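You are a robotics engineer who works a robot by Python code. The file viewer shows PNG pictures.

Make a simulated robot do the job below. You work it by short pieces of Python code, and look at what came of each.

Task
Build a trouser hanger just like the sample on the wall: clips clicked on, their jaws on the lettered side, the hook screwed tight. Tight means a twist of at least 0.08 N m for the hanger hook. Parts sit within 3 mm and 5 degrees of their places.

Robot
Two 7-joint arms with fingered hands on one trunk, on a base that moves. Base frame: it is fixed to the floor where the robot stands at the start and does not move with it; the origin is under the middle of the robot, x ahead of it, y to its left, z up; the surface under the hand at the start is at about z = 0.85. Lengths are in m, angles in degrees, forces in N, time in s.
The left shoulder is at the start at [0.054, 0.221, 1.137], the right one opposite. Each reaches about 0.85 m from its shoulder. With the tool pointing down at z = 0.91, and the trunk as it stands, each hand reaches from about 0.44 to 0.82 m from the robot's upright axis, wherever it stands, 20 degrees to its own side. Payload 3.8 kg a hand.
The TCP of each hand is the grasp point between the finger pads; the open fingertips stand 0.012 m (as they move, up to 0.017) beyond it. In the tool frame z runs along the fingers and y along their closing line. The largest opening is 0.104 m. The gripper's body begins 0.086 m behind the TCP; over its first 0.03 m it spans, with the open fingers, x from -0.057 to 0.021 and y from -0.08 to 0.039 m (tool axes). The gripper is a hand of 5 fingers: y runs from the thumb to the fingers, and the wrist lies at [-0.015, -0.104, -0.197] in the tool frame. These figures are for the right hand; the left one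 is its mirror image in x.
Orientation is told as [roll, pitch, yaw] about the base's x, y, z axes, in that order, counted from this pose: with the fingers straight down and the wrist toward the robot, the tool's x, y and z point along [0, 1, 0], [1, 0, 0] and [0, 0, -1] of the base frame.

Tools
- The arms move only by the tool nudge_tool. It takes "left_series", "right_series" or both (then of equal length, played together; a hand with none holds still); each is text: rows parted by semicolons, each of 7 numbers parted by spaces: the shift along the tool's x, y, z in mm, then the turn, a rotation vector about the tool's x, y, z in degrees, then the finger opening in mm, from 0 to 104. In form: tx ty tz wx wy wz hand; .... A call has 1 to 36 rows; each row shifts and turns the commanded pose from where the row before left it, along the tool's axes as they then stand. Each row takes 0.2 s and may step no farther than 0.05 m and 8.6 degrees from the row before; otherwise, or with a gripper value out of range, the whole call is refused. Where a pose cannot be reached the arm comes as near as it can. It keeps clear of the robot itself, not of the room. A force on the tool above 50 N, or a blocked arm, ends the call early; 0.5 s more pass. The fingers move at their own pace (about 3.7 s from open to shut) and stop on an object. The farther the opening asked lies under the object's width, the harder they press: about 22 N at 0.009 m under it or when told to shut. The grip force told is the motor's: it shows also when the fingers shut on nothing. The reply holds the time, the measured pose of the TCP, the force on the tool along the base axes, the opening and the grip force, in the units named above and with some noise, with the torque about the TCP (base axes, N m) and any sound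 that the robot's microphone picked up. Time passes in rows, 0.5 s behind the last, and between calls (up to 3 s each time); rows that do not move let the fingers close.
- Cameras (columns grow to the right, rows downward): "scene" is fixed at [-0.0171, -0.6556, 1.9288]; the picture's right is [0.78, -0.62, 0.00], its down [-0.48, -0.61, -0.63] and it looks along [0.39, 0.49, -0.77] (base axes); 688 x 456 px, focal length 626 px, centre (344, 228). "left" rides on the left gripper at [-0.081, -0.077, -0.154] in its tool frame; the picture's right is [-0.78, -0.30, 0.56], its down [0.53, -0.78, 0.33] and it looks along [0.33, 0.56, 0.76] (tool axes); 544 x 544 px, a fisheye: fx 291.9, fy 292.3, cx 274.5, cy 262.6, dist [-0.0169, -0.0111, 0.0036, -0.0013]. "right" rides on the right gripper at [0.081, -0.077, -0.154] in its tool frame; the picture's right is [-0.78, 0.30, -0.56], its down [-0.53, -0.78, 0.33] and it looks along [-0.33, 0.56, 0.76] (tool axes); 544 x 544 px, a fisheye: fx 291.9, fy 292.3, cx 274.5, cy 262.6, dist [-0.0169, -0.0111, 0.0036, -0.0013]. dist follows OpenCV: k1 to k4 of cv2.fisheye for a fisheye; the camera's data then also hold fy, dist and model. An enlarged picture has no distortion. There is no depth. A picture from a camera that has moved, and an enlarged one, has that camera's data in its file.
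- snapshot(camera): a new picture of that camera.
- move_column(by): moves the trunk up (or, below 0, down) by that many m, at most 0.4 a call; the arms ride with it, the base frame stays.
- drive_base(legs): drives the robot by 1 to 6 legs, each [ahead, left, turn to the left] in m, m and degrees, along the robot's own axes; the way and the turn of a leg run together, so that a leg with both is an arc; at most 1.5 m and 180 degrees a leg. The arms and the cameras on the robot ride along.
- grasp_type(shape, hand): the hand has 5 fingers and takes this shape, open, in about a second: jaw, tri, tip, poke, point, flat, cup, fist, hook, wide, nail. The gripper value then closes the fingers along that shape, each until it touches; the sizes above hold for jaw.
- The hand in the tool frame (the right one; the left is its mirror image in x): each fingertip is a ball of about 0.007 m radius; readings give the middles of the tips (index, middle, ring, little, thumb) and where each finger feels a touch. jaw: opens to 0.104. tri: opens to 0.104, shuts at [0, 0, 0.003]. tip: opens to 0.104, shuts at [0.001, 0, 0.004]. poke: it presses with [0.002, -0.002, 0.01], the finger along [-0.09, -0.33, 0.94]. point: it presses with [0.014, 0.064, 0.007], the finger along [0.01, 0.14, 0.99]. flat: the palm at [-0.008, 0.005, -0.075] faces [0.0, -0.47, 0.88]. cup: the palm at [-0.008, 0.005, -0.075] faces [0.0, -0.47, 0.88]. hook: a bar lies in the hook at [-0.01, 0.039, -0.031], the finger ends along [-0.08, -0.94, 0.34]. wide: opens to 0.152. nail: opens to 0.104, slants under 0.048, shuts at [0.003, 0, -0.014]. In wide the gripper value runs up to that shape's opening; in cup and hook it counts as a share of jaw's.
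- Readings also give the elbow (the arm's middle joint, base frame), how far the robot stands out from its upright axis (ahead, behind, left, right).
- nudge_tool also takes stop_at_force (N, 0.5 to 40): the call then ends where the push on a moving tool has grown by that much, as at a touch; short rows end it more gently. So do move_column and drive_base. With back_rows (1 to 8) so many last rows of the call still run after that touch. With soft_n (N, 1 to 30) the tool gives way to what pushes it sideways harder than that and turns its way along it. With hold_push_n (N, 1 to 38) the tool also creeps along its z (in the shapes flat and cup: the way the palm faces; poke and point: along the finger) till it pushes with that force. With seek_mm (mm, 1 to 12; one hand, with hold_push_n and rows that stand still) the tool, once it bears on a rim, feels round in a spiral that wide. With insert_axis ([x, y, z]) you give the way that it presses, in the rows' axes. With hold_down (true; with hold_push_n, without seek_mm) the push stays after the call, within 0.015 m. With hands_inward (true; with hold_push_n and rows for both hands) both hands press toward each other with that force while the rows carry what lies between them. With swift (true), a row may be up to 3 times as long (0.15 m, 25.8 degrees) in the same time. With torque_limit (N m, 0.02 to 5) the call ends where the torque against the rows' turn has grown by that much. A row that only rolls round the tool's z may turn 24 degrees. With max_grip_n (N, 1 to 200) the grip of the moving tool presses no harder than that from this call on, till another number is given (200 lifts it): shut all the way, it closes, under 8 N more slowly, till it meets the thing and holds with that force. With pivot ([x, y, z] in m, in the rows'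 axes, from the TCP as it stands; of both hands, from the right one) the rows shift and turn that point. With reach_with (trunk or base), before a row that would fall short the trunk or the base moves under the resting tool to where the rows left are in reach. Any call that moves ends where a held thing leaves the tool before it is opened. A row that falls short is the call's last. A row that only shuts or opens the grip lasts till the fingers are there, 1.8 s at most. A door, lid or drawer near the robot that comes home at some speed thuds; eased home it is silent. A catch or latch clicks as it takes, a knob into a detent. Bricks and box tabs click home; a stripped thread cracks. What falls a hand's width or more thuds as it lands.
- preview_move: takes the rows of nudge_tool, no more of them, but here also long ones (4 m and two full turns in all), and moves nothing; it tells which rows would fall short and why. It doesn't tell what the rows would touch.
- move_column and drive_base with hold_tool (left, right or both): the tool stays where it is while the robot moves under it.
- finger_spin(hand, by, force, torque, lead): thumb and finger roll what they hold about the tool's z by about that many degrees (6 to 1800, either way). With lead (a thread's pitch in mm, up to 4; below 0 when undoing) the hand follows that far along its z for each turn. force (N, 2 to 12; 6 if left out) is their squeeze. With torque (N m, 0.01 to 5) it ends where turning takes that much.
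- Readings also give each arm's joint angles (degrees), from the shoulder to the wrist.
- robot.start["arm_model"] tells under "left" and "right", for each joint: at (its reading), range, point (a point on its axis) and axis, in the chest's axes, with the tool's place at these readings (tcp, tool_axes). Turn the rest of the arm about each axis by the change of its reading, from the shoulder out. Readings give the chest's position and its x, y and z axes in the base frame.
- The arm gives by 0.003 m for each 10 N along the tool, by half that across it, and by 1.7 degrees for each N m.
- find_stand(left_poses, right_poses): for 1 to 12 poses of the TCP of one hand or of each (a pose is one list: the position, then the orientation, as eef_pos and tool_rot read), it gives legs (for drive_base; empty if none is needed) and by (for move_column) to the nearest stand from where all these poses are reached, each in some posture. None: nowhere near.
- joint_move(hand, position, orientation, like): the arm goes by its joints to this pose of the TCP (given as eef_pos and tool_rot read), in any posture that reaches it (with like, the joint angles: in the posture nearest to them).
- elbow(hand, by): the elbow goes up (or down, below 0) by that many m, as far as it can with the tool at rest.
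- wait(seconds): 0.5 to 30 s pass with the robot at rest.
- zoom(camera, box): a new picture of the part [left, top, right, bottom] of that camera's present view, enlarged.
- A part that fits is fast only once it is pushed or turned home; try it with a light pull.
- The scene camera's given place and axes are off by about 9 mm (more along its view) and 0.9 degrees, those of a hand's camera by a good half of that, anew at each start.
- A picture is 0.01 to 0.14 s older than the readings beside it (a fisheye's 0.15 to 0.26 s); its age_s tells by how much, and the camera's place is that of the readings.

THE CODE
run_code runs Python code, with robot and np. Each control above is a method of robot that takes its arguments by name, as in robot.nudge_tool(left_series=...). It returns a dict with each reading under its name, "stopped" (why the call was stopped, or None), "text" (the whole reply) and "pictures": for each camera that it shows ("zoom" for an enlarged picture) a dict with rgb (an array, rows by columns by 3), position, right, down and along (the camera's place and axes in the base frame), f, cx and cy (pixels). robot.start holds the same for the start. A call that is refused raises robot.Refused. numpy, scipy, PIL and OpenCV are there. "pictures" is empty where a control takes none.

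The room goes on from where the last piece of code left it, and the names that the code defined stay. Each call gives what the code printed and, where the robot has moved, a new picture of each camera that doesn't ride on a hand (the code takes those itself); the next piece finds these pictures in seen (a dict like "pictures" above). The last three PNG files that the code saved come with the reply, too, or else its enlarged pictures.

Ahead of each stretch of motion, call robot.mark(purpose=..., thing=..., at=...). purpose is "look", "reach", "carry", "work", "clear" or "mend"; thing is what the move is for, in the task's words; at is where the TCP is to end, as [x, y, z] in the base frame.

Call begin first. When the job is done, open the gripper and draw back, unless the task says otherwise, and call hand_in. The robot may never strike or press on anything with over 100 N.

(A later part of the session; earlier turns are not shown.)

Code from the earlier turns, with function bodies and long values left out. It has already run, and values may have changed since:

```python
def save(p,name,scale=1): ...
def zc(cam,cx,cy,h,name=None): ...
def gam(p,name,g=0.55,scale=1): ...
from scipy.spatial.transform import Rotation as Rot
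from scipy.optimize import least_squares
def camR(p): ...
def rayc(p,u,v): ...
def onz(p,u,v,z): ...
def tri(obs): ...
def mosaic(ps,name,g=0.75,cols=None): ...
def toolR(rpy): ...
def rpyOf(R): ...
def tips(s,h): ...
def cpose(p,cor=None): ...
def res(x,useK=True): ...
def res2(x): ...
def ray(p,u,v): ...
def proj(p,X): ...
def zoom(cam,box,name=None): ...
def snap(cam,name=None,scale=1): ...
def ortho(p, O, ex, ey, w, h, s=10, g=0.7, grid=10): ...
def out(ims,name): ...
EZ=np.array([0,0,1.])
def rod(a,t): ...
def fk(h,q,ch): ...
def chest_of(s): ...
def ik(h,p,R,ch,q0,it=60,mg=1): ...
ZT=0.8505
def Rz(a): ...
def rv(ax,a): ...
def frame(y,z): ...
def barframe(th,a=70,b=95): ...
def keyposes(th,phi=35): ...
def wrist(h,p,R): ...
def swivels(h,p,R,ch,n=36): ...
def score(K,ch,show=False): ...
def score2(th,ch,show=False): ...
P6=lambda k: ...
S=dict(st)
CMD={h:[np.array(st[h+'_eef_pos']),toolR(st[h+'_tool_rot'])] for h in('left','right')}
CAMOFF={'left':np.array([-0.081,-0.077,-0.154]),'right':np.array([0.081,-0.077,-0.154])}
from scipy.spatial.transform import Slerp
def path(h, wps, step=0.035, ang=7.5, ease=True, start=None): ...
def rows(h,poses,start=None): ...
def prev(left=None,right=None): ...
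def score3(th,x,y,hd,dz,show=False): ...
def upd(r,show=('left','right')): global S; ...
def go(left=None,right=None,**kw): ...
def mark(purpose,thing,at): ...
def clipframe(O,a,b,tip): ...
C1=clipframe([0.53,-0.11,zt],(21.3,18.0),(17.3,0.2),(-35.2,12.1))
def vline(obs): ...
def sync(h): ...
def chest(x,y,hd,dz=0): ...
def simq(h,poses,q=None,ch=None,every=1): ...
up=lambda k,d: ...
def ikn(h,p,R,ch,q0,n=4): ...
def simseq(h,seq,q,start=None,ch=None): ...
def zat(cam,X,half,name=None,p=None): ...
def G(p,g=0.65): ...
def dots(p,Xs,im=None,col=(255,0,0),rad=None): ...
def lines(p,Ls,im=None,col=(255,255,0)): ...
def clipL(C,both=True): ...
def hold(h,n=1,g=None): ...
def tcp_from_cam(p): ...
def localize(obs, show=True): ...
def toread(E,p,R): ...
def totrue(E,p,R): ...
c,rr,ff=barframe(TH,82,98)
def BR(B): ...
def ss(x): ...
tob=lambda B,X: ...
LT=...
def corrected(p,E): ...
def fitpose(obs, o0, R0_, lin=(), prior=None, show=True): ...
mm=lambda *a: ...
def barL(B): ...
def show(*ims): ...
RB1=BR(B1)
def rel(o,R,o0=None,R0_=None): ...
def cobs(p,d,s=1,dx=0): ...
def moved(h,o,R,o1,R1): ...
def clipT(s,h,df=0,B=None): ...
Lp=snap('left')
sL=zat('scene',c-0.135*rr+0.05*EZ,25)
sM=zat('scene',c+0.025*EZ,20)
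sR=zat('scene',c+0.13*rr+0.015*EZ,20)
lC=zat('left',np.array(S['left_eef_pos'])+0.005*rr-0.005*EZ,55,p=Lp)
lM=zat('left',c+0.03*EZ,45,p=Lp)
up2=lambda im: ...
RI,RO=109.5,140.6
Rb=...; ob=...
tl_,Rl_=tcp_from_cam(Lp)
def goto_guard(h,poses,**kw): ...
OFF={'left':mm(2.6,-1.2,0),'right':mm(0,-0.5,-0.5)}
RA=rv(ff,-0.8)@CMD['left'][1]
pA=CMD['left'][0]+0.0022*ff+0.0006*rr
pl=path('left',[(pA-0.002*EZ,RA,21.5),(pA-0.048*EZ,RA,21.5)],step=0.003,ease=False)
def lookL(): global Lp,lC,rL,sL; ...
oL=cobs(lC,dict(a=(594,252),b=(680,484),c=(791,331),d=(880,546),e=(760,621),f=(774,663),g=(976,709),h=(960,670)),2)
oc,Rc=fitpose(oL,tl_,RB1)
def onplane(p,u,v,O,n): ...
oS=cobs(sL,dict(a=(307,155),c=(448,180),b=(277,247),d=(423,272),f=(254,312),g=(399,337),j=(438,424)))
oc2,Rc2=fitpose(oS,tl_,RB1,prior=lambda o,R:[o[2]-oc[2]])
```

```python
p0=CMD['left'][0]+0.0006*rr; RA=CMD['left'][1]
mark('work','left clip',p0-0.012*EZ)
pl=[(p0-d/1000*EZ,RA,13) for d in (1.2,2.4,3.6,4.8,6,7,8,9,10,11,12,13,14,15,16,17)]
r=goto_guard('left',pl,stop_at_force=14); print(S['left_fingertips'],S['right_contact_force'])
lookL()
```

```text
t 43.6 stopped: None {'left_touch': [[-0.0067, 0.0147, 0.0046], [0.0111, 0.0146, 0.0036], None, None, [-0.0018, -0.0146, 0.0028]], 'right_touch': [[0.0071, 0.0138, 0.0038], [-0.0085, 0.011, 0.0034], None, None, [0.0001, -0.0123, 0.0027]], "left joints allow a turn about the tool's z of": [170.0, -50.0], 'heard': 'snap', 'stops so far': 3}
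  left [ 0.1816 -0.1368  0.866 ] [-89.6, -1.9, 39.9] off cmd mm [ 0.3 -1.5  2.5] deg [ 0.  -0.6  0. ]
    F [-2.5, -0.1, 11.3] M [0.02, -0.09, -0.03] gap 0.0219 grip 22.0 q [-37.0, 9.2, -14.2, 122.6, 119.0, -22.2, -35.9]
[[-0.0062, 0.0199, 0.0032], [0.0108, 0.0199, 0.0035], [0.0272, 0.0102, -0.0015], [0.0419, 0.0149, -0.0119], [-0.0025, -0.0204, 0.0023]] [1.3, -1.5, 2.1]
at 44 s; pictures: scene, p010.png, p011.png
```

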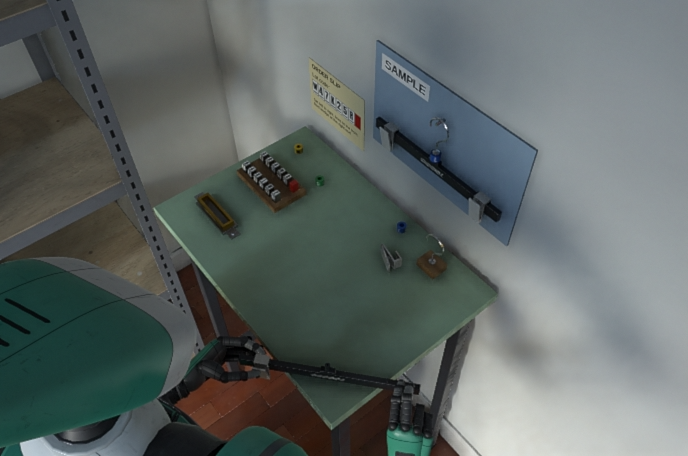

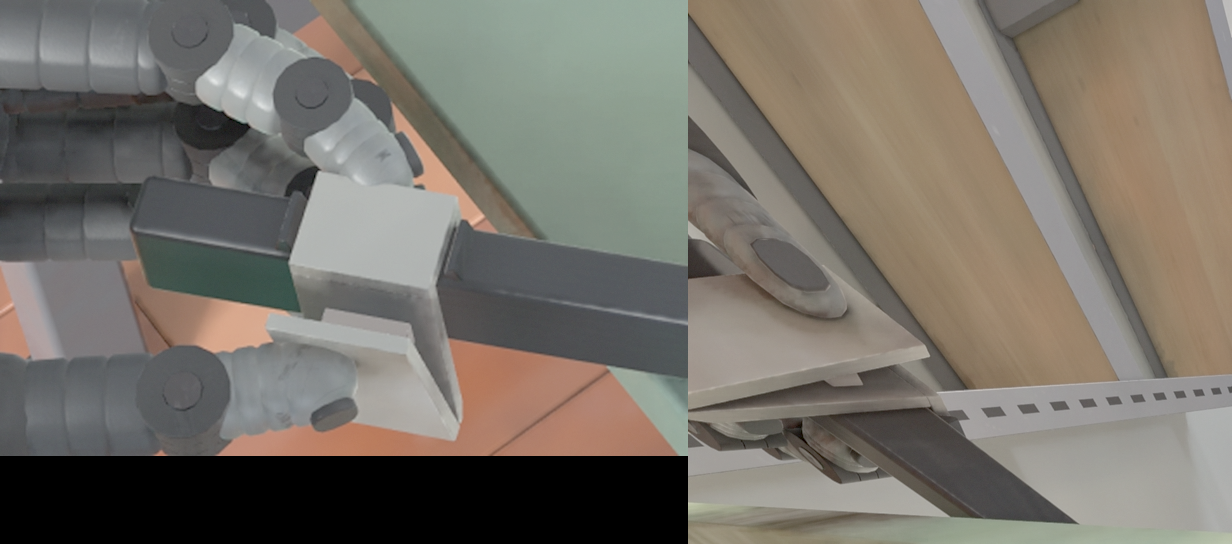

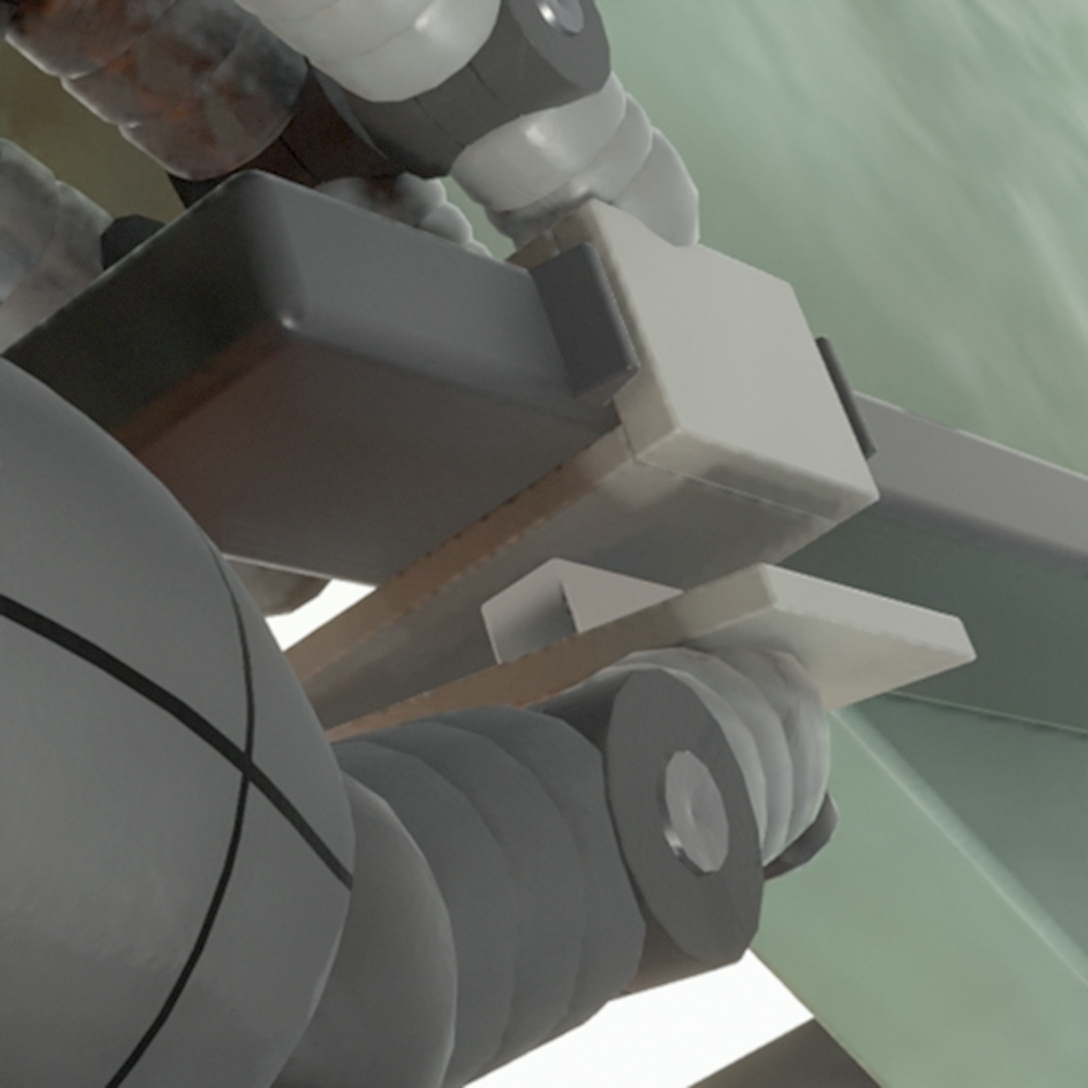

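```python
p0=CMD['left'][0]
r=go(left=[(p0+d/1000*EZ,RA,13) for d in (1.5,3,4.2,4.2,4.2,4.2)])
def lookBar():
    global Lp,sL,sM,sR,lM
    Lp=snap('left'); sL=zat('scene',c-0.135*rr+0.02*EZ,20); sM=zat('scene',c+0.025*EZ,20); sR=zat('scene',c+0.13*rr+0.015*EZ,20); lM=zat('left',c+0.02*EZ+0.02*rr,42,p=Lp)
    Bm=(ob,Rb[:,0],Rb[:,1])
    show(*[lines(p,barL(Bm),G(p,.5)) for p in(sL,sM)]); show(*[lines(p,barL(Bm),G(p,.5)) for p in(sR,lM)],G(lM,.5))
ob=c+0.002*ff+0.0003*rr; Rb=Rz(1.0)@RB1
lookBar()
```

```text
t 44.8 stopped: None {'left_mean force': [-2.01, 1.22, 4.69], 'left_touch': [[-0.0057, 0.016, 0.0039], [0.0109, 0.0159, 0.0045], None, None, [-0.0024, -0.0146, 0.004]], 'right_mean force': [1.06, -1.17, 1.95], 'right_touch': [[0.0082, 0.0131, 0.0038], [-0.0071, 0.0113, 0.0029], None, None, [-0.0003, -0.012, 0.0028]], "left joints allow a turn about the tool's z of": [170.0, -50.0], 'stops so far': 3}
  left [ 0.1824 -0.1363  0.8687] [-89.2, -1.7, 40.0] off cmd mm [ 1.1 -1.   1. ] deg [ 0.2 -0.2  0.1]
    F [-1.3, 0.9, 4.4] M [0.04, -0.07, -0.01] gap 0.0219 grip 21.7 q [-37.2, 9.7, -14.5, 123.2, 118.6, -21.3, -35.3]
at 45 s; pictures: scene, p012.png, p013.png
```

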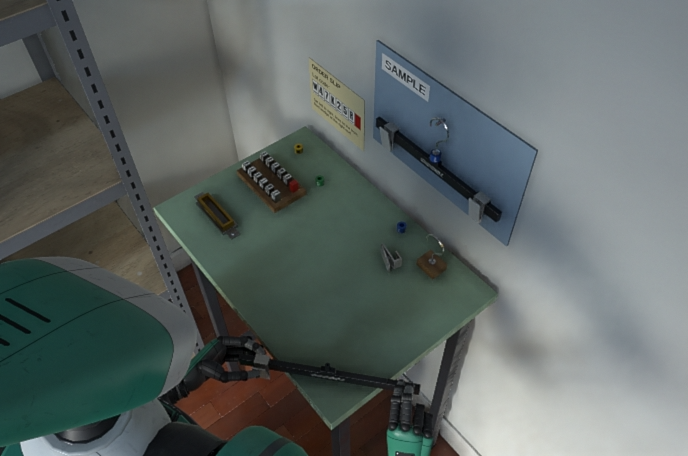

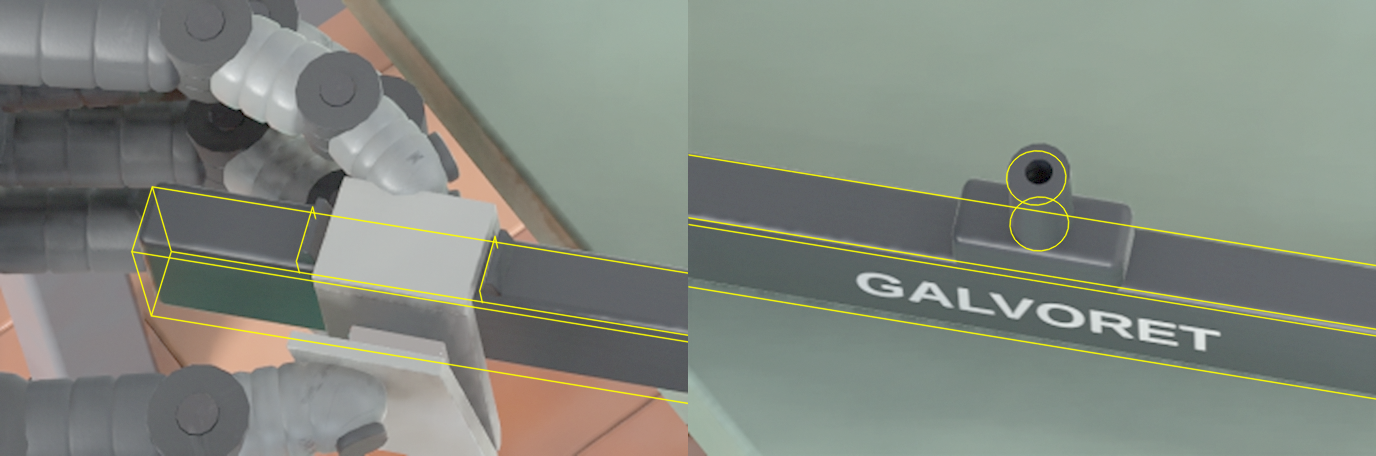

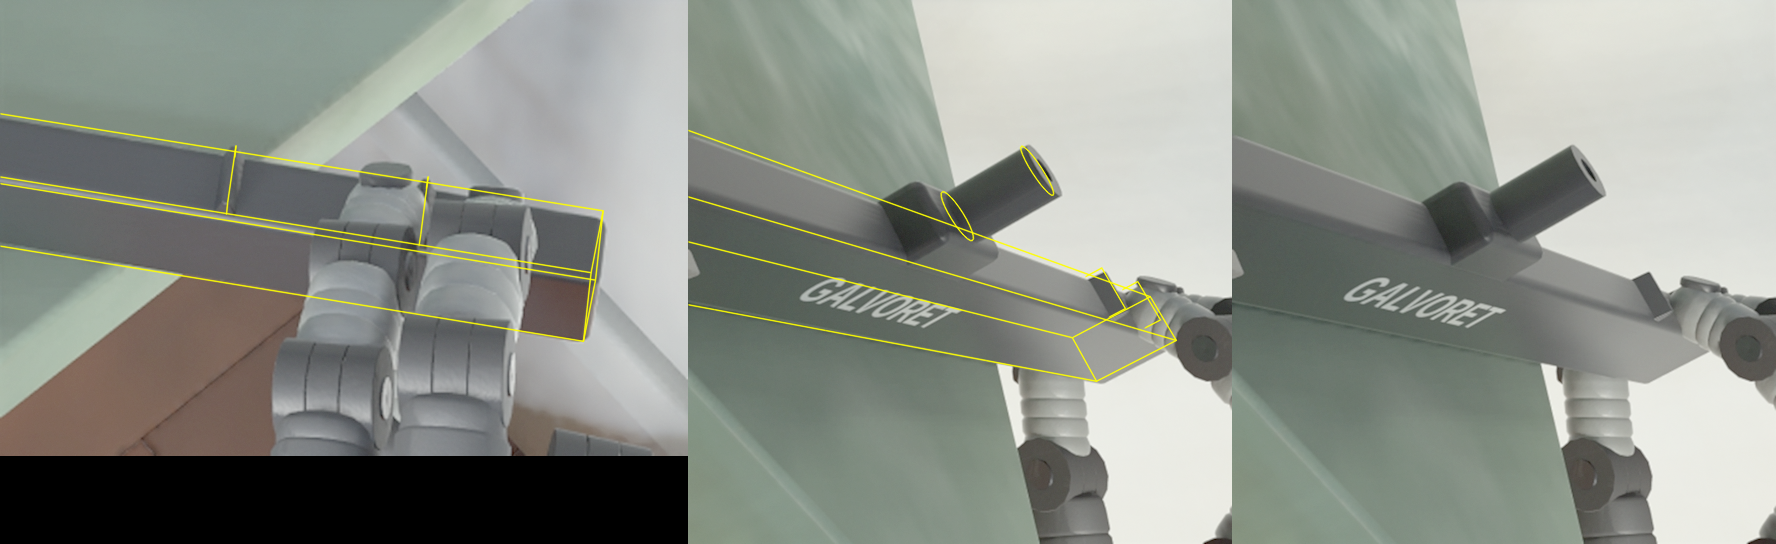

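```python
p0=CMD['left'][0]
r=go(left=[(p0+d/1000*EZ-0.0006*rr,RA,13) for d in (1.5,2.9,2.9,2.9,2.9)])
PHI=36; ph=np.radians(PHI); o1,u1,f1=C1
RG1=frame(-f1,-np.cos(ph)*EZ-np.sin(ph)*u1); G1=o1-0.0103*u1-0.0083*EZ+0.0052*f1
print(G1,rpyOf(RG1))
pR,RR=CMD['right']
mid=Slerp([0,1],Rot.from_matrix([RR,RG1]))
wp=[(pR+0.03*ff+0.012*rr+0.002*EZ,RR,40),(pR+0.04*ff+0.035*rr+0.05*EZ,mid(0.15).as_matrix(),40),(np.array([0.40,-0.36,0.975]),mid(0.5).as_matrix(),40),(np.array([0.49,-0.21,0.965]),mid(0.92).as_matrix(),40),(G1+0.04*EZ+0.015*u1,RG1,40)]
pr=hold('right',2,40)+path('right',wp,step=0.022,ang=6); pr+=[pr[-1]]*2
print(len(pr))
for p,R,g in pr[::2]: print(p.round(3),'cam',(p+R@CAMOFF['right']).round(3),'thumb',(p+R@mm(0,-27,2)).round(3))
prev(right=pr)
```

```text
t 45.9 stopped: None {'left_mean force': [-0.21, -0.15, 1.17], 'left_touch': [[-0.0063, 0.0152, 0.0039], [0.0106, 0.0152, 0.0038], None, None, [-0.0009, -0.0147, 0.0033]], 'right_mean force': [0.33, -0.82, 1.74], 'right_touch': [[0.0077, 0.0136, 0.0036], [-0.0077, 0.0111, 0.0027], None, None, [0.0001, -0.0126, 0.002]], "left joints allow a turn about the tool's z of": [170.0, -50.0], 'stops so far': 3}
  left [ 0.1821 -0.1367  0.868 ] [-89.1, -1.5, 40.0] off cmd mm [ 1.2 -1.9 -2.6] deg [0.2 0.  0.2]
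    F [0.1, -0.2, 0.8] M [-0.05, -0.03, 0.01] gap 0.0219 grip 21.9 q [-37.3, 10.1, -14.6, 123.5, 118.4, -20.8, -34.9]
[ 0.5363 -0.1181  0.868 ] [ 36.       0.     -12.7712]
28
[ 0.363 -0.347  0.862] cam [ 0.199 -0.389  0.774] thumb [ 0.366 -0.347  0.835]
[ 0.358 -0.356  0.862] cam [ 0.194 -0.398  0.775] thumb [ 0.361 -0.356  0.836]
[ 0.35  -0.385  0.882] cam [ 0.178 -0.423  0.81 ] thumb [ 0.351 -0.384  0.855]
[ 0.358 -0.396  0.917] cam [ 0.174 -0.428  0.878] thumb [ 0.354 -0.396  0.89 ]
[ 0.374 -0.383  0.938] cam [ 0.185 -0.408  0.937] thumb [ 0.364 -0.381  0.913]
[ 0.389 -0.369  0.96 ] cam [ 0.204 -0.388  0.996] thumb [ 0.375 -0.367  0.937]
[ 0.407 -0.348  0.974] cam [ 0.231 -0.362  1.044] thumb [ 0.389 -0.345  0.954]
[ 0.429 -0.311  0.972] cam [ 0.266 -0.323  1.069] thumb [ 0.408 -0.307  0.955]
[ 0.451 -0.275  0.969] cam [ 0.306 -0.284  1.093] thumb [ 0.428 -0.27   0.957]
[ 0.473 -0.238  0.967] cam [ 0.351 -0.246  1.113] thumb [ 0.448 -0.233  0.958]
[ 0.494 -0.203  0.96 ] cam [ 0.393 -0.21   1.121] thumb [ 0.468 -0.197  0.955]
[ 0.511 -0.172  0.937] cam [ 0.419 -0.179  1.103] thumb [ 0.485 -0.165  0.933]
[ 0.529 -0.141  0.914] cam [ 0.446 -0.148  1.085] thumb [ 0.503 -0.134  0.912]
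[ 0.533 -0.133  0.908] cam [ 0.452 -0.14   1.08 ] thumb [ 0.507 -0.126  0.906]
every row is in reach
right fingertips at the last pose, as now bent (base frame): [[0.552, -0.127, 0.91], [0.547, -0.141, 0.9], [0.516, -0.19, 0.946], [0.512, -0.202, 0.943], [0.516, -0.128, 0.906]]
at 46 s; pictures: scene
```

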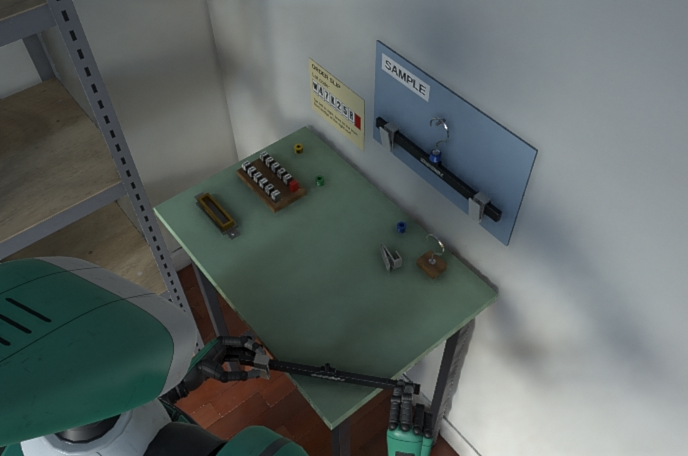

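```python
mark('reach','right clip',G1)
pr=hold('right',2,40)+pr
r=go(left=[(CMD['left'][0]+0.0006*EZ,RA,13)],right=pr); print(S['right_fingertips'],S['right_elbow'])
Rp=snap('right'); z1=zat('right',G1+0.008*EZ,50,p=Rp); zs=zat('scene',G1+0.015*EZ,30)
show(dots(z1,tips(S,'right'),lines(z1,clipL(C1)),rad=.007),dots(zs,tips(S,'right'),lines(zs,clipL(C1)),rad=.007),G(Rp)); print(tcp_from_cam(Rp)[0])
lookBar()
```

```text
t 53.4 stopped: None {'left_mean force': [0.16, -0.38, 1.72], 'left_touch': [[-0.0057, 0.0168, 0.0038], [0.0109, 0.0156, 0.0038], None, None, [-0.0009, -0.0147, 0.0027]], 'right_mean force': [0.18, -0.01, 0.19], "left joints allow a turn about the tool's z of": [170.0, -50.0], "right joints allow a turn about the tool's z of": [120.0, -150.0], 'stops so far': 3}
  left [ 0.1823 -0.1367  0.8679] [-89.1, -1.5, 40.0] off cmd mm [ 1.4 -1.9 -3.3] deg [0.2 0.  0.2]
    F [-0.6, 0.1, 1.2] M [0.01, -0.04, 0.01] gap 0.0224 grip 21.3 q [-37.2, 10.0, -14.6, 123.4, 118.4, -20.9, -35.0]
  right [ 0.532  -0.1328  0.9072] [36.0, -0.2, -12.6] off cmd mm [-1.  -0.1 -0.8] deg [-0.  -0.2  0.2]
    F [-0.1, 0.1, -0.1] M [-0.05, -0.01, 0.02] gap 0.0406 grip 0.1 q [75.5, 44.0, -82.2, 95.3, 30.4, -55.7, 114.8]
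[[0.0089, 0.0266, 0.0046], [-0.0091, 0.0269, 0.0037], [-0.0245, -0.0067, -0.0565], [-0.0376, -0.0094, -0.0624], [0.0007, -0.0275, 0.0031]] [0.2818, -0.5392, 1.0979]
[ 0.5332 -0.1322  0.9072]
at 53 s; pictures: scene, p014.png, p015.png, p016.png
```

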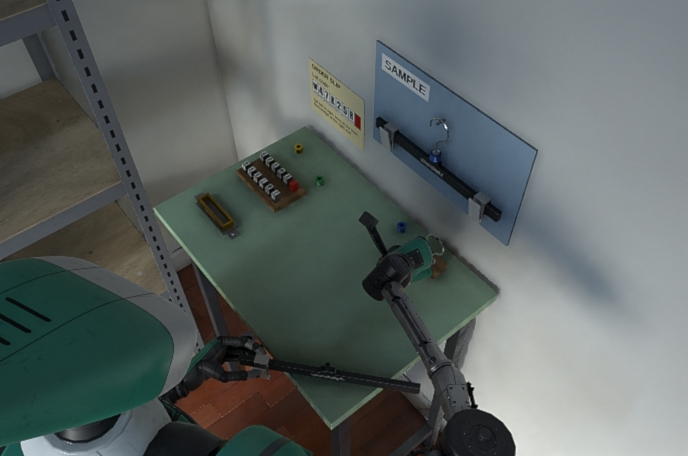

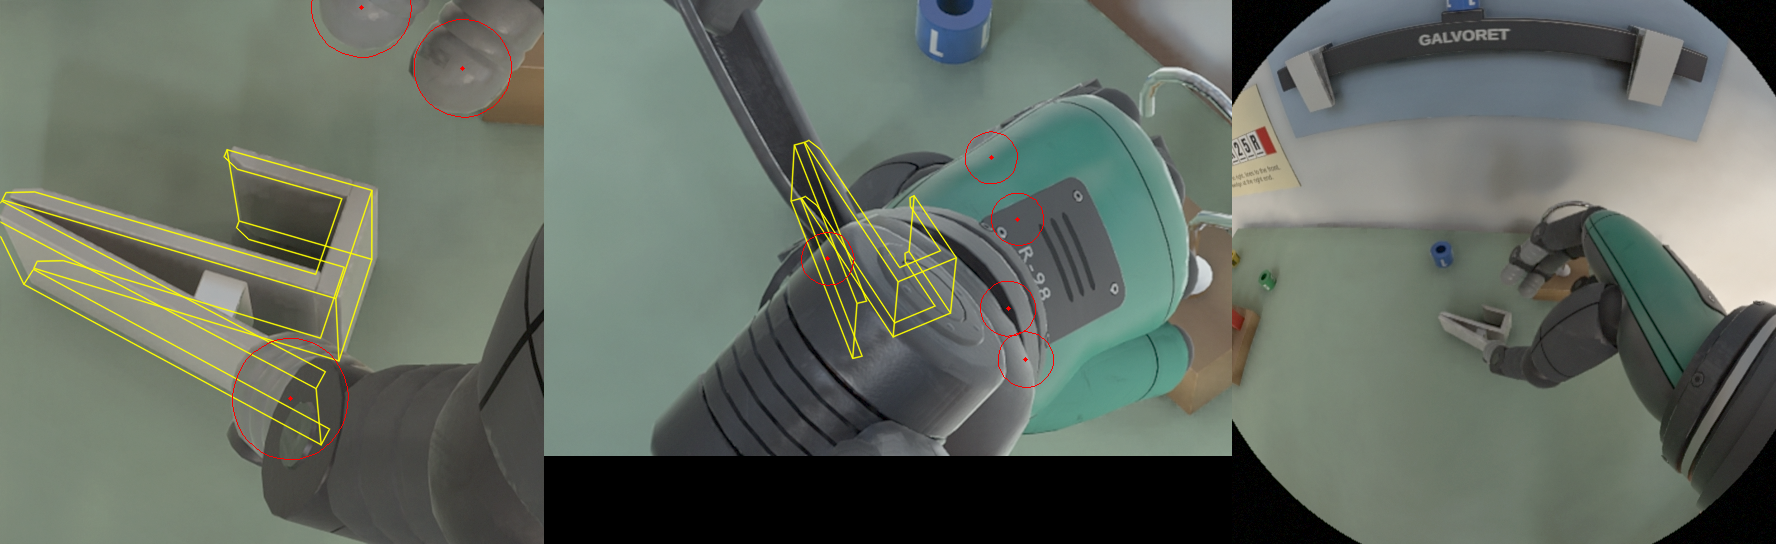

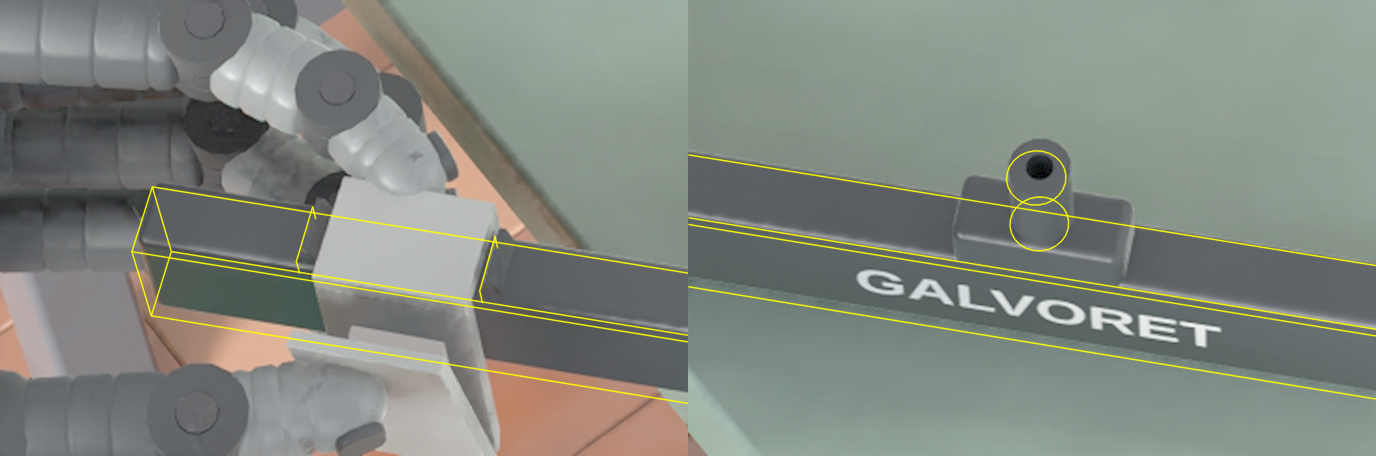

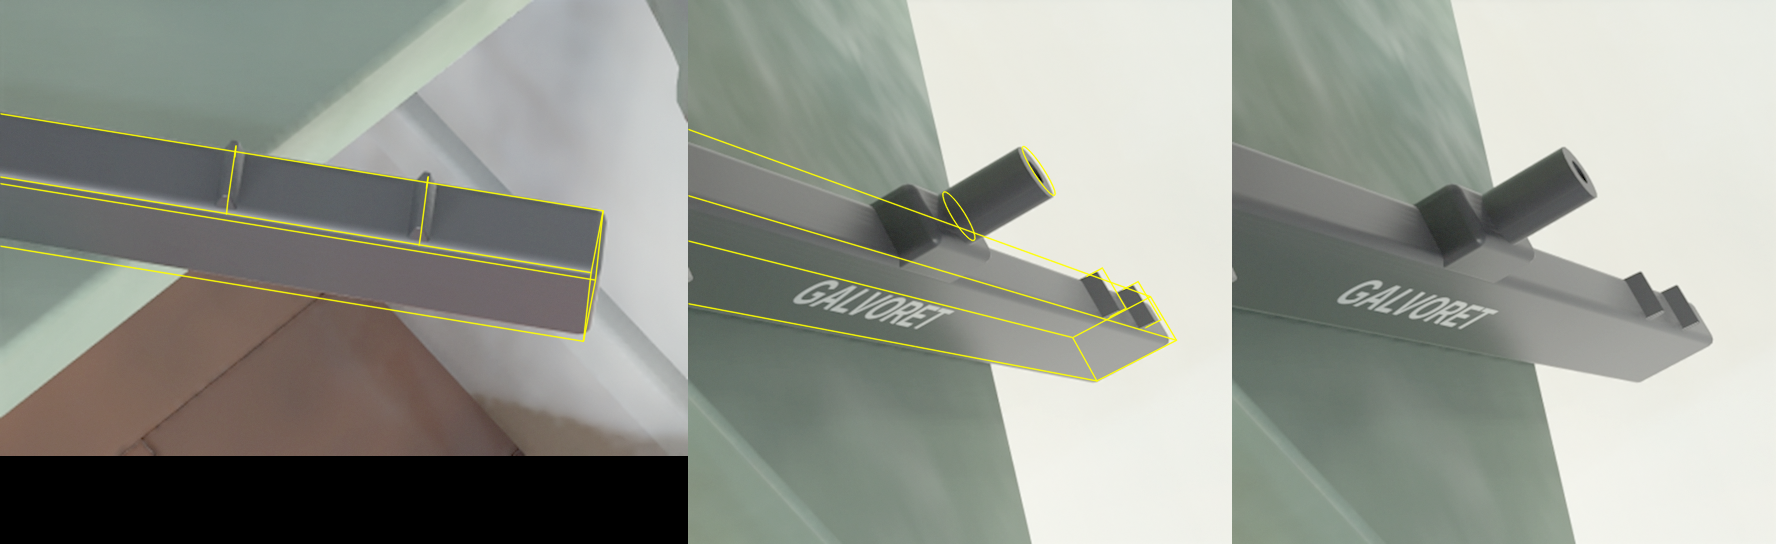

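```python
G1c=G1+mm(0.4,-0.3,0.5)
r=goto_guard('right',path('right',[(G1c,RG1,40)],step=0.006),stop_at_force=3)
if not r['stopped']:
    r=go(right=hold('right',4,16)); print(S['right_fingertips'])
Rp=snap('right'); z1=zat('right',G1+0.004*EZ-0.012*u1,60,p=Rp); show(up2(dots(z1,tips(S,'right'),rad=.007)))
for th in (40,):
    R4=frame(-ff,np.cos(ph)*rr-np.sin(ph)*EZ); P4=ob+Rb@mm(120.3,16.7,5.2)
    prev(right=[(G1c+0.07*EZ+0.02*f1,RG1,16),(P4+0.07*EZ,R4,16),(P4+0.04*EZ,R4,16),(P4-0.005*EZ,R4,16)])
    simseq('right',[(G1c+0.07*EZ+0.02*f1,RG1,16),(P4+0.07*EZ,R4,16),(P4-0.005*EZ,R4,16)],np.array(S['right_joint angles']))
```

```text
t 55.8 stopped: None {'left_touch': [[-0.0061, 0.0159, 0.0033], [0.0107, 0.015, 0.0035], None, None, [-0.0011, -0.0151, 0.0036]], 'right_touch': [None, [-0.0164, 0.0439, -0.014], None, None, None], "right joints allow a turn about the tool's z of": [110.0, -140.0], 'stops so far': 3}
  right [ 0.5373 -0.118   0.8684] [35.9, -0.3, -12.7] off cmd mm [ 0.6  0.4 -0.1] deg [-0.2 -0.3  0.1]
    F [-0.2, 1.7, -0.1] M [-0.02, -0.01, 0.02] gap 0.0406 grip 0.1 q [72.9, 39.7, -84.0, 89.0, 26.4, -52.0, 117.3]
t 57.6 stopped: None {'left_mean force': [0.01, -0.24, 1.32], 'left_touch': [[-0.006, 0.0163, 0.0039], [0.0109, 0.0151, 0.0042], None, None, [-0.0014, -0.0147, 0.0027]], 'right_mean force': [0.02, 0.24, 0.09], 'right_touch': [[0.0082, 0.0147, 0.0029], [-0.01, 0.0145, 0.0037], None, None, [-0.0008, -0.0146, 0.0026]], "right joints allow a turn about the tool's z of": [110.0, -140.0], 'stops so far': 3}
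  right [ 0.5373 -0.1181  0.8683] [36.1, -0.2, -12.6] off cmd mm [ 0.6  0.3 -0.2] deg [ 0.1 -0.2  0.2]
    F [1.4, 0.3, 0.1] M [0.02, 0.0, 0.0] gap 0.0251 grip 21.3 q [72.9, 39.7, -84.0, 89.0, 26.4, -52.0, 117.3]
[[0.008, 0.0204, 0.0042], [-0.0101, 0.0204, 0.004], [-0.0249, -0.0067, -0.0637], [-0.0363, -0.0073, -0.0693], [0.0001, -0.0186, 0.0023]]
every row is in reach
right fingertips at the last pose, as now bent (base frame): [[0.362, -0.314, 0.853], [0.369, -0.322, 0.867], [0.318, -0.304, 0.919], [0.32, -0.306, 0.931], [0.334, -0.342, 0.86]]
0 [ 68.  40. -69.  98.  29. -64. 108.] maxerr 0.2 elbow [ 0.278 -0.526  1.071] wrist [ 0.387 -0.216  1.089]
1 [  77.   56.  -97.  142.    8. -112.   43.] maxerr 0.1 elbow [ 0.262 -0.593  1.108] wrist [ 0.171 -0.28   1.065]
2 [  56.   54.  -90.  134.   -9. -106.   40.] maxerr 0.2 elbow [ 0.234 -0.598  1.046] wrist [ 0.171 -0.28   0.99 ]
at 58 s; pictures: scene, p017.png
```

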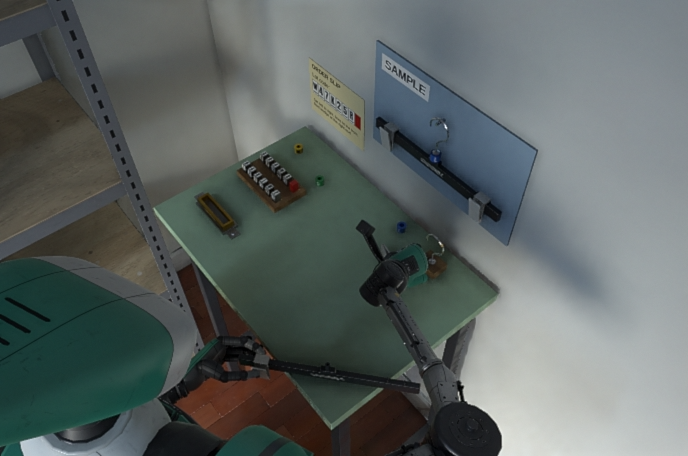

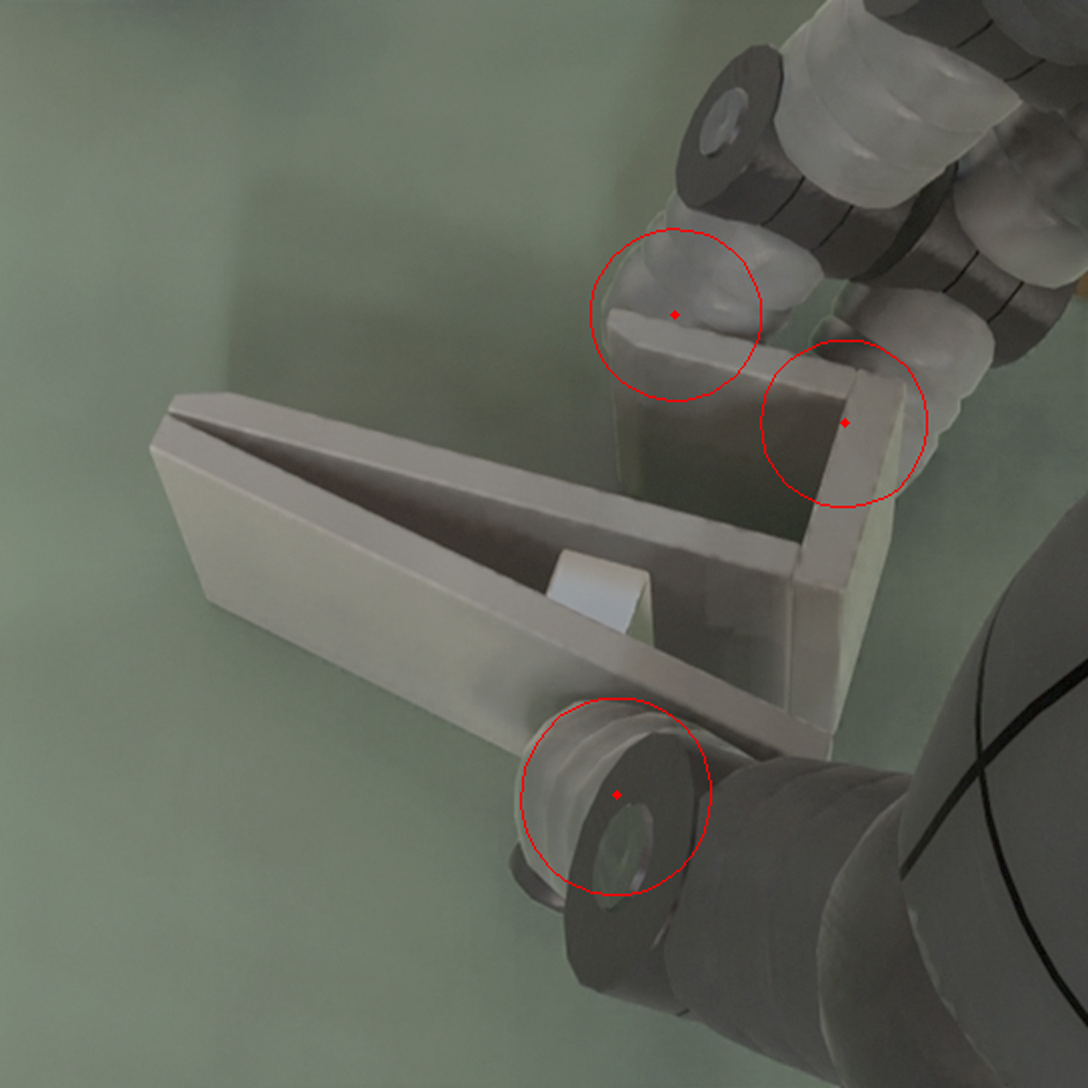

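```python
oR=cobs(z1,dict(a=(903,380),b=(845,591),d=(833,736),i=(609,307),l=(149,449),j=(206,597)),2)
tr_,Rr_=tcp_from_cam(Rp); RC1=np.array([-EZ,u1,f1]).T
oc,Rc=fitpose(oR,o1,RC1); rel(oc,Rc,o1,RC1)
HC=(Rr_.T@(oc-tr_),Rr_.T@Rc); print(HC)
def handfor(H,o,R):
    Rt=R@H[1].T; return o-Rt@H[0],Rt
ob=c+0.0012*ff+0.0006*rr; Rb=Rz(0.9)@RB1
P4,R4=handfor(HC,*clipT(125,28,2.5,(ob,Rb)))
p0,R0_=CMD['right']; mid=Slerp([0,1],Rot.from_matrix([R0_,R4]))
wp=[(p0+0.03*EZ+0.004*f1,R0_,16),(p0+0.07*EZ+mm(-30,-25,0),mid(0.1).as_matrix(),16),(P4+0.042*EZ-0.012*ff+0.008*rr,mid(0.9).as_matrix(),16),(P4+0.028*EZ+0.004*ff,R4,16),(P4,R4,16)]
pr=path('right',wp,step=0.016,ang=6.5); pr+=[pr[-1]]*2; print(len(pr))
inb=lambda X:(Rb.T@(X-ob)*1000).round(0)
for p,R,g in pr[10:]: print('tcp',inb(p),'cam',inb(p+R@CAMOFF['right']),'tip',inb(p+R@(HC[0]+HC[1]@mm(13,-54,9))),'wrist',wrist('right',p,R).round(3))
prev(right=pr)
```

```text
res [0.2 0.1 0.3 0.3 0.3 0.1] []
  rel (r,u,f) mm [-0.5  0.6 -2.2] deg [-0.74 -0.38  0.78]
(array([-0.0043,  0.0059, -0.0129]), array([[-0.5975, -0.8019, -0.0019],
       [-0.0117,  0.0111, -0.9999],
       [ 0.8018, -0.5974, -0.016 ]]))
27
tcp [  99.   87. -158.] cam [ -19.  229. -112.] tip [  73.   59. -178.] wrist [ 0.322 -0.248  1.111]
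tcp [ 102.   87. -143.] cam [-25. 222. -97.] tip [  77.   57. -161.] wrist [ 0.31  -0.252  1.111]
tcp [ 105.   87. -127.] cam [-30. 213. -81.] tip [  82.   54. -143.] wrist [ 0.298 -0.255  1.11 ]
tcp [ 108.   87. -112.] cam [-34. 204. -65.] tip [  87.   52. -126.] wrist [ 0.286 -0.258  1.109]
tcp [111.  87. -97.] cam [-38. 195. -48.] tip [  92.   50. -108.] wrist [ 0.273 -0.262  1.106]
tcp [113.  87. -81.] cam [-41. 185. -31.] tip [ 97.  48. -91.] wrist [ 0.26  -0.266  1.103]
tcp [116.  86. -66.] cam [-44. 175. -13.] tip [103.  46. -73.] wrist [ 0.246 -0.271  1.1  ]
tcp [119.  86. -51.] cam [-45. 164.   5.] tip [108.  45. -56.] wrist [ 0.233 -0.276  1.095]
tcp [122.  86. -36.] cam [-45. 154.  24.] tip [114.  44. -39.] wrist [ 0.219 -0.281  1.09 ]
tcp [125.  86. -20.] cam [-45. 143.  44.] tip [120.  43. -22.] wrist [ 0.205 -0.288  1.085]
tcp [128.  86.  -5.] cam [-43. 132.  64.] tip [126.  43.  -5.] wrist [ 0.191 -0.294  1.078]
tcp [123.  78.   5.] cam [-48. 112.  80.] tip [126.  35.   8.] wrist [ 0.175 -0.292  1.063]
tcp [120.  67.  12.] cam [-51.  93.  91.] tip [125.  24.  15.] wrist [ 0.165 -0.29   1.046]
tcp [120.  52.   9.] cam [-51.  78.  89.] tip [125.   9.  13.] wrist [ 0.166 -0.289  1.031]
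tcp [120.  44.   8.] cam [-51.  70.  87.] tip [125.   1.  12.] wrist [ 0.167 -0.288  1.023]
tcp [120.  44.   8.] cam [-51.  70.  87.] tip [125.   1.  12.] wrist [ 0.167 -0.288  1.023]
tcp [120.  44.   8.] cam [-51.  70.  87.] tip [125.   1.  12.] wrist [ 0.167 -0.288  1.023]
every row is in reach
right fingertips at the last pose, as now bent (base frame): [[0.359, -0.315, 0.885], [0.366, -0.324, 0.899], [0.315, -0.308, 0.952], [0.317, -0.31, 0.964], [0.333, -0.344, 0.892]]
at 58 s; pictures: scene
```

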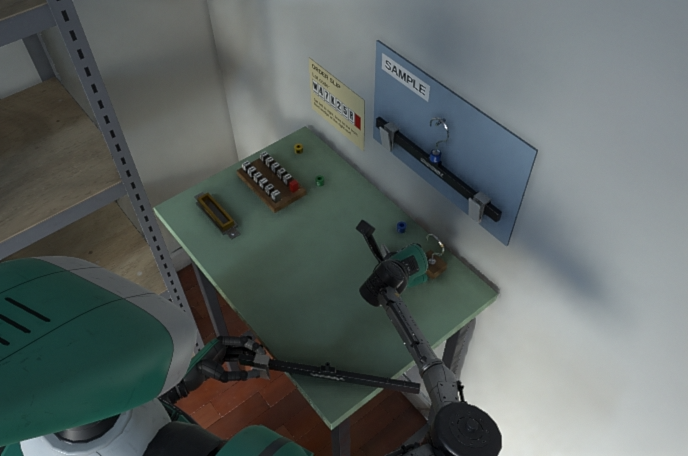

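```python
mark('carry','right clip',P4-0.028*EZ)
r=go(right=pr); print(S['right_elbow'])
def lookR():
    global Rp,Lp,sR,rC,lC
    Rp=snap('right'); Lp=snap('left'); X=ob+Rb@mm(125,0,5); X[2]=S['right_eef_pos'][2]-0.013
    sR=zat('scene',X,22); rC=zat('right',X,55,p=Rp); lC=zat('left',X,28,p=Lp)
    show(G(sR,.55),G(lC,.55),G(Rp)); show(up2(G(rC,.6)))
lookR()
```

```text
t 63.2 stopped: None {'left_mean force': [0.07, -0.04, 1.48], 'left_touch': [[-0.0059, 0.0151, 0.0047], [0.009, 0.015, 0.0043], None, None, [-0.0003, -0.015, 0.0028]], 'right_mean force': [-0.09, -0.38, -0.18], 'right_touch': [[0.0079, 0.0151, 0.0032], [-0.0095, 0.0147, 0.0037], None, None, [-0.001, -0.015, 0.0017]], "right joints allow a turn about the tool's z of": [10.0, -220.0], 'stops so far': 3}
  right [ 0.3443 -0.3288  0.8927] [-53.4, -0.5, 41.7] off cmd mm [-1.1  0.8 -1.6] deg [-0.2  0.   0.1]
    F [-0.7, -0.2, 0.2] M [0.03, 0.03, -0.03] gap 0.0248 grip 20.9 q [89.0, 52.0, -117.9, 139.2, 7.9, -106.7, 55.7]
[0.2767, -0.5771, 1.1351]
at 63 s; pictures: scene, p018.png, p019.png
```

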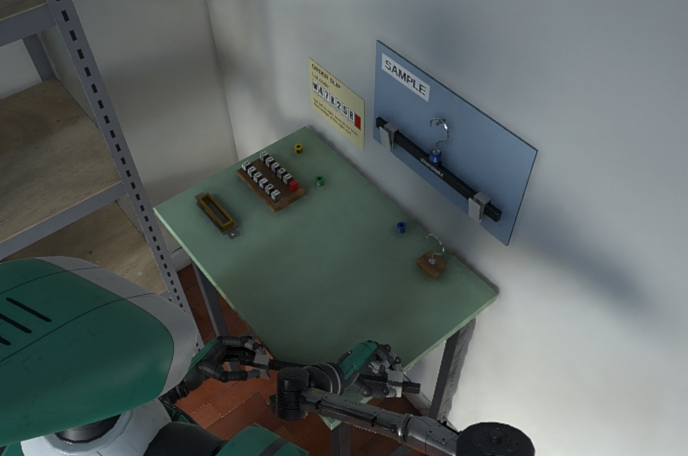

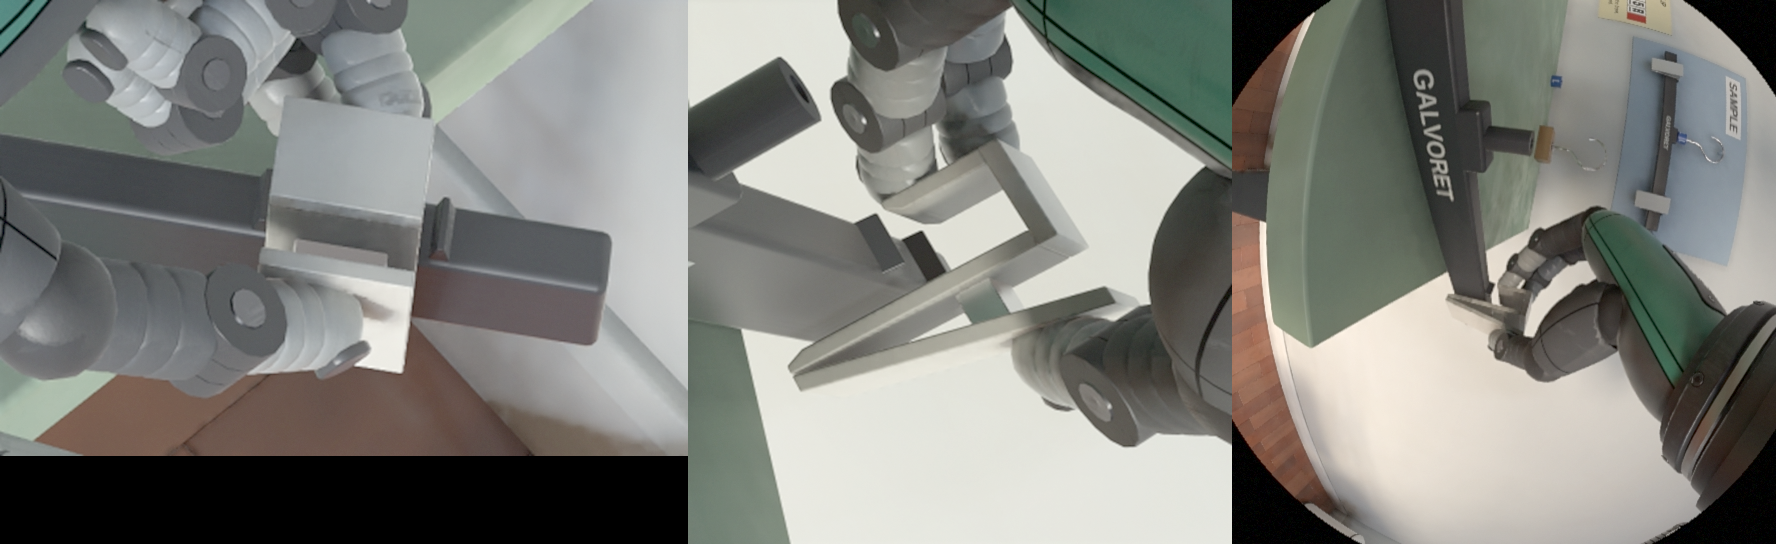

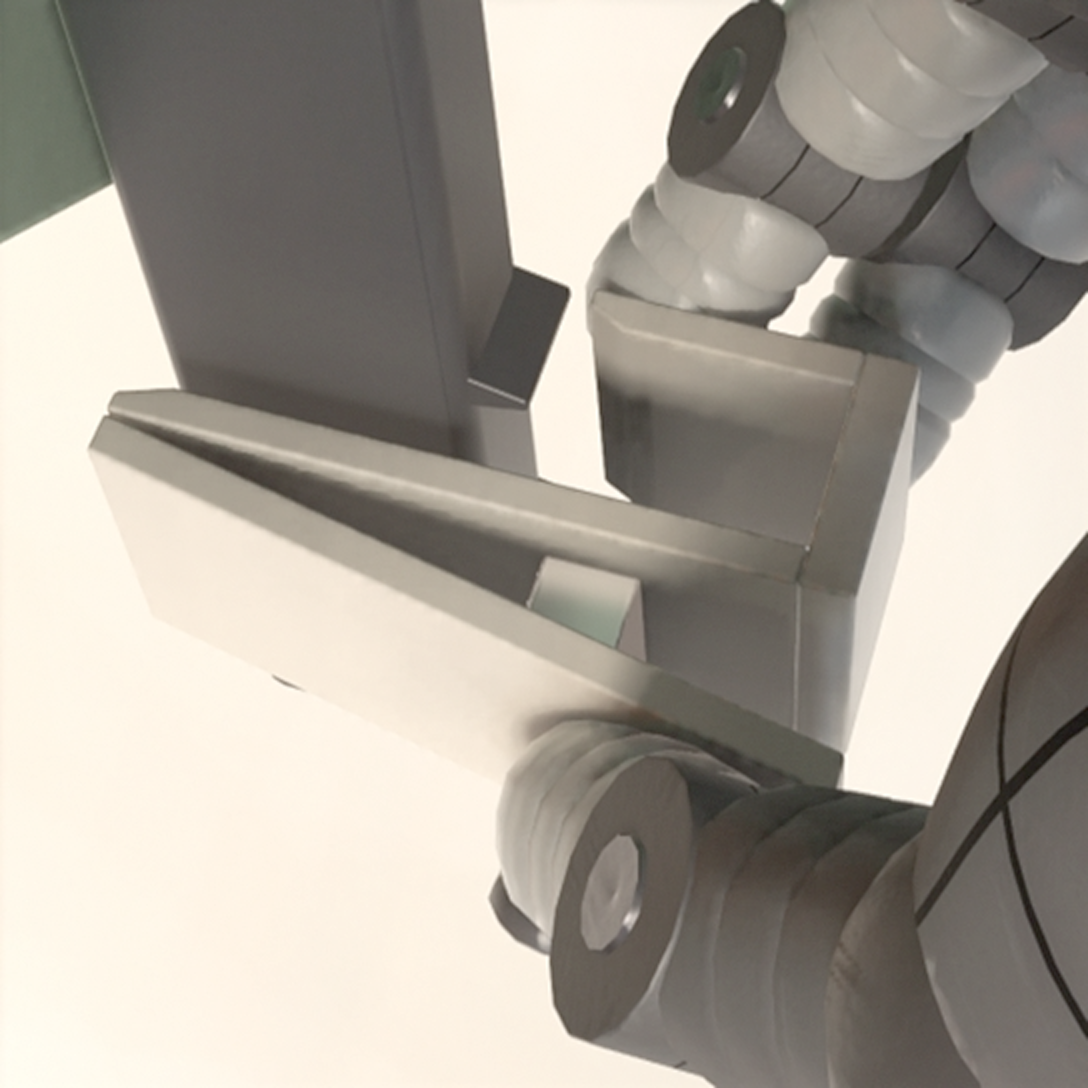

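```python
def fitmulti(objs,prior=None):
    # objs: list of (obs,o0,R0); the hand cameras get a free small shift
    rs=[[(ray(p,u,v),np.array(X,float),p['cam']) for p,u,v,X in ob_] for ob_,_,_ in objs]; n=len(objs)
    def un(x): return [(objs[i][1]+x[6*i:6*i+3],Rot.from_rotvec(x[6*i+3:6*i+6]).as_matrix()@objs[i][2]) for i in range(n)]
    def f(x):
        sh={'scene':np.zeros(3),'left':x[6*n:6*n+3],'right':x[6*n+3:]}; e=[]
        for (o,R),r_ in zip(un(x),rs):
            for (c_,d),X,cm in r_: e+=list(np.cross(d,o+R@X-c_-sh[cm]))
        return np.r_[e,0.15*x[6*n:],prior(un(x)) if prior else []]*1000
    s=least_squares(f,np.zeros(6*n+6),x_scale=0.003); m=3*sum(map(len,rs))
    print('res',np.linalg.norm(s.fun[:m].reshape(-1,3),axis=1).round(1),'shifts',(s.x[6*n:]*1000).round(1)); return un(s.x)
oC=cobs(rC,dict(a=(921,369),b=(855,595),d=(845,750),i=(595,292),k=(607,480),l=(89,451),j=(152,614)),2)+cobs(sR,dict(a=(285,97),c=(437,120),b=(268,193),d=(422,217),f=(259,262),g=(413,286),j=(403,374)))+cobs(lC,dict(a=(998,139),b=(1056,231),d=(1090,245),i=(880,203),l=(802,392),e=(1105,287)),1,688)
oB=[(rC,570/2,290/2,mm(RI,27.2,-5)),(rC,527/2,404/2,mm(RI,27.2,5)),(lC,876-688,214,mm(RI,27.2,-5)),(lC,906-688,261,mm(RI,27.2,5)),(lC,921-688,230,mm(RO,27.2,-5)),(lC,801-688,88,mm(0,47,0)),
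 (sR,447,198,mm(RO,27.2,-5)),(sR,441,249,mm(RO,27.2,5)),(sR,612,233,mm(169,22.7,-5.7)),(sR,597,346,mm(169,.3,5.7)),(sR,269,170,mm(RI,27.2,-5))]
(oc,Rc),(ob2,Rb2)=fitmulti([(oC,P4,Rb),(oB,ob,Rb)],prior=lambda u:[0.5*(u[1][0][2]-ZT)])
rel(ob2,Rb2); rel(oc,Rc); rel(oc,Rc,ob2,Rb2)
for X in (mm(13,0,0),mm(13,-23.7,0),mm(13,-49,0)): print(Rb2.T@(oc+Rc@X-ob2)*1000)
```

```text
res [0.4 0.1 0.3 0.1 0.7 0.2 0.3 0.  0.3 0.4 0.1 0.1 0.2 0.  0.1 0.3 0.2 0.3 0.4 0.5 0.1 0.3 0.4 0.3 0.1 0.3 0.4 0.3 0.4 0.9 0.6] shifts [-0.   1.6  1.1 -0.7  0.2 -0.3]
  rel (r,u,f) mm [1.1 0.2 1. ] deg [-0.19  0.98 -0.29]
  rel (r,u,f) mm [111.6  52.    1.7] deg [-0.93  0.6   0.59]
  rel (r,u,f) mm [110.2  52.4   2.8] deg [-0.75 -0.38  0.88]
[123.2085  52.612    2.8787]
[123.5699  28.9168   3.1884]
[123.9557   3.6219   3.5189]
at 63 s; pictures: none, as the robot has not moved
```

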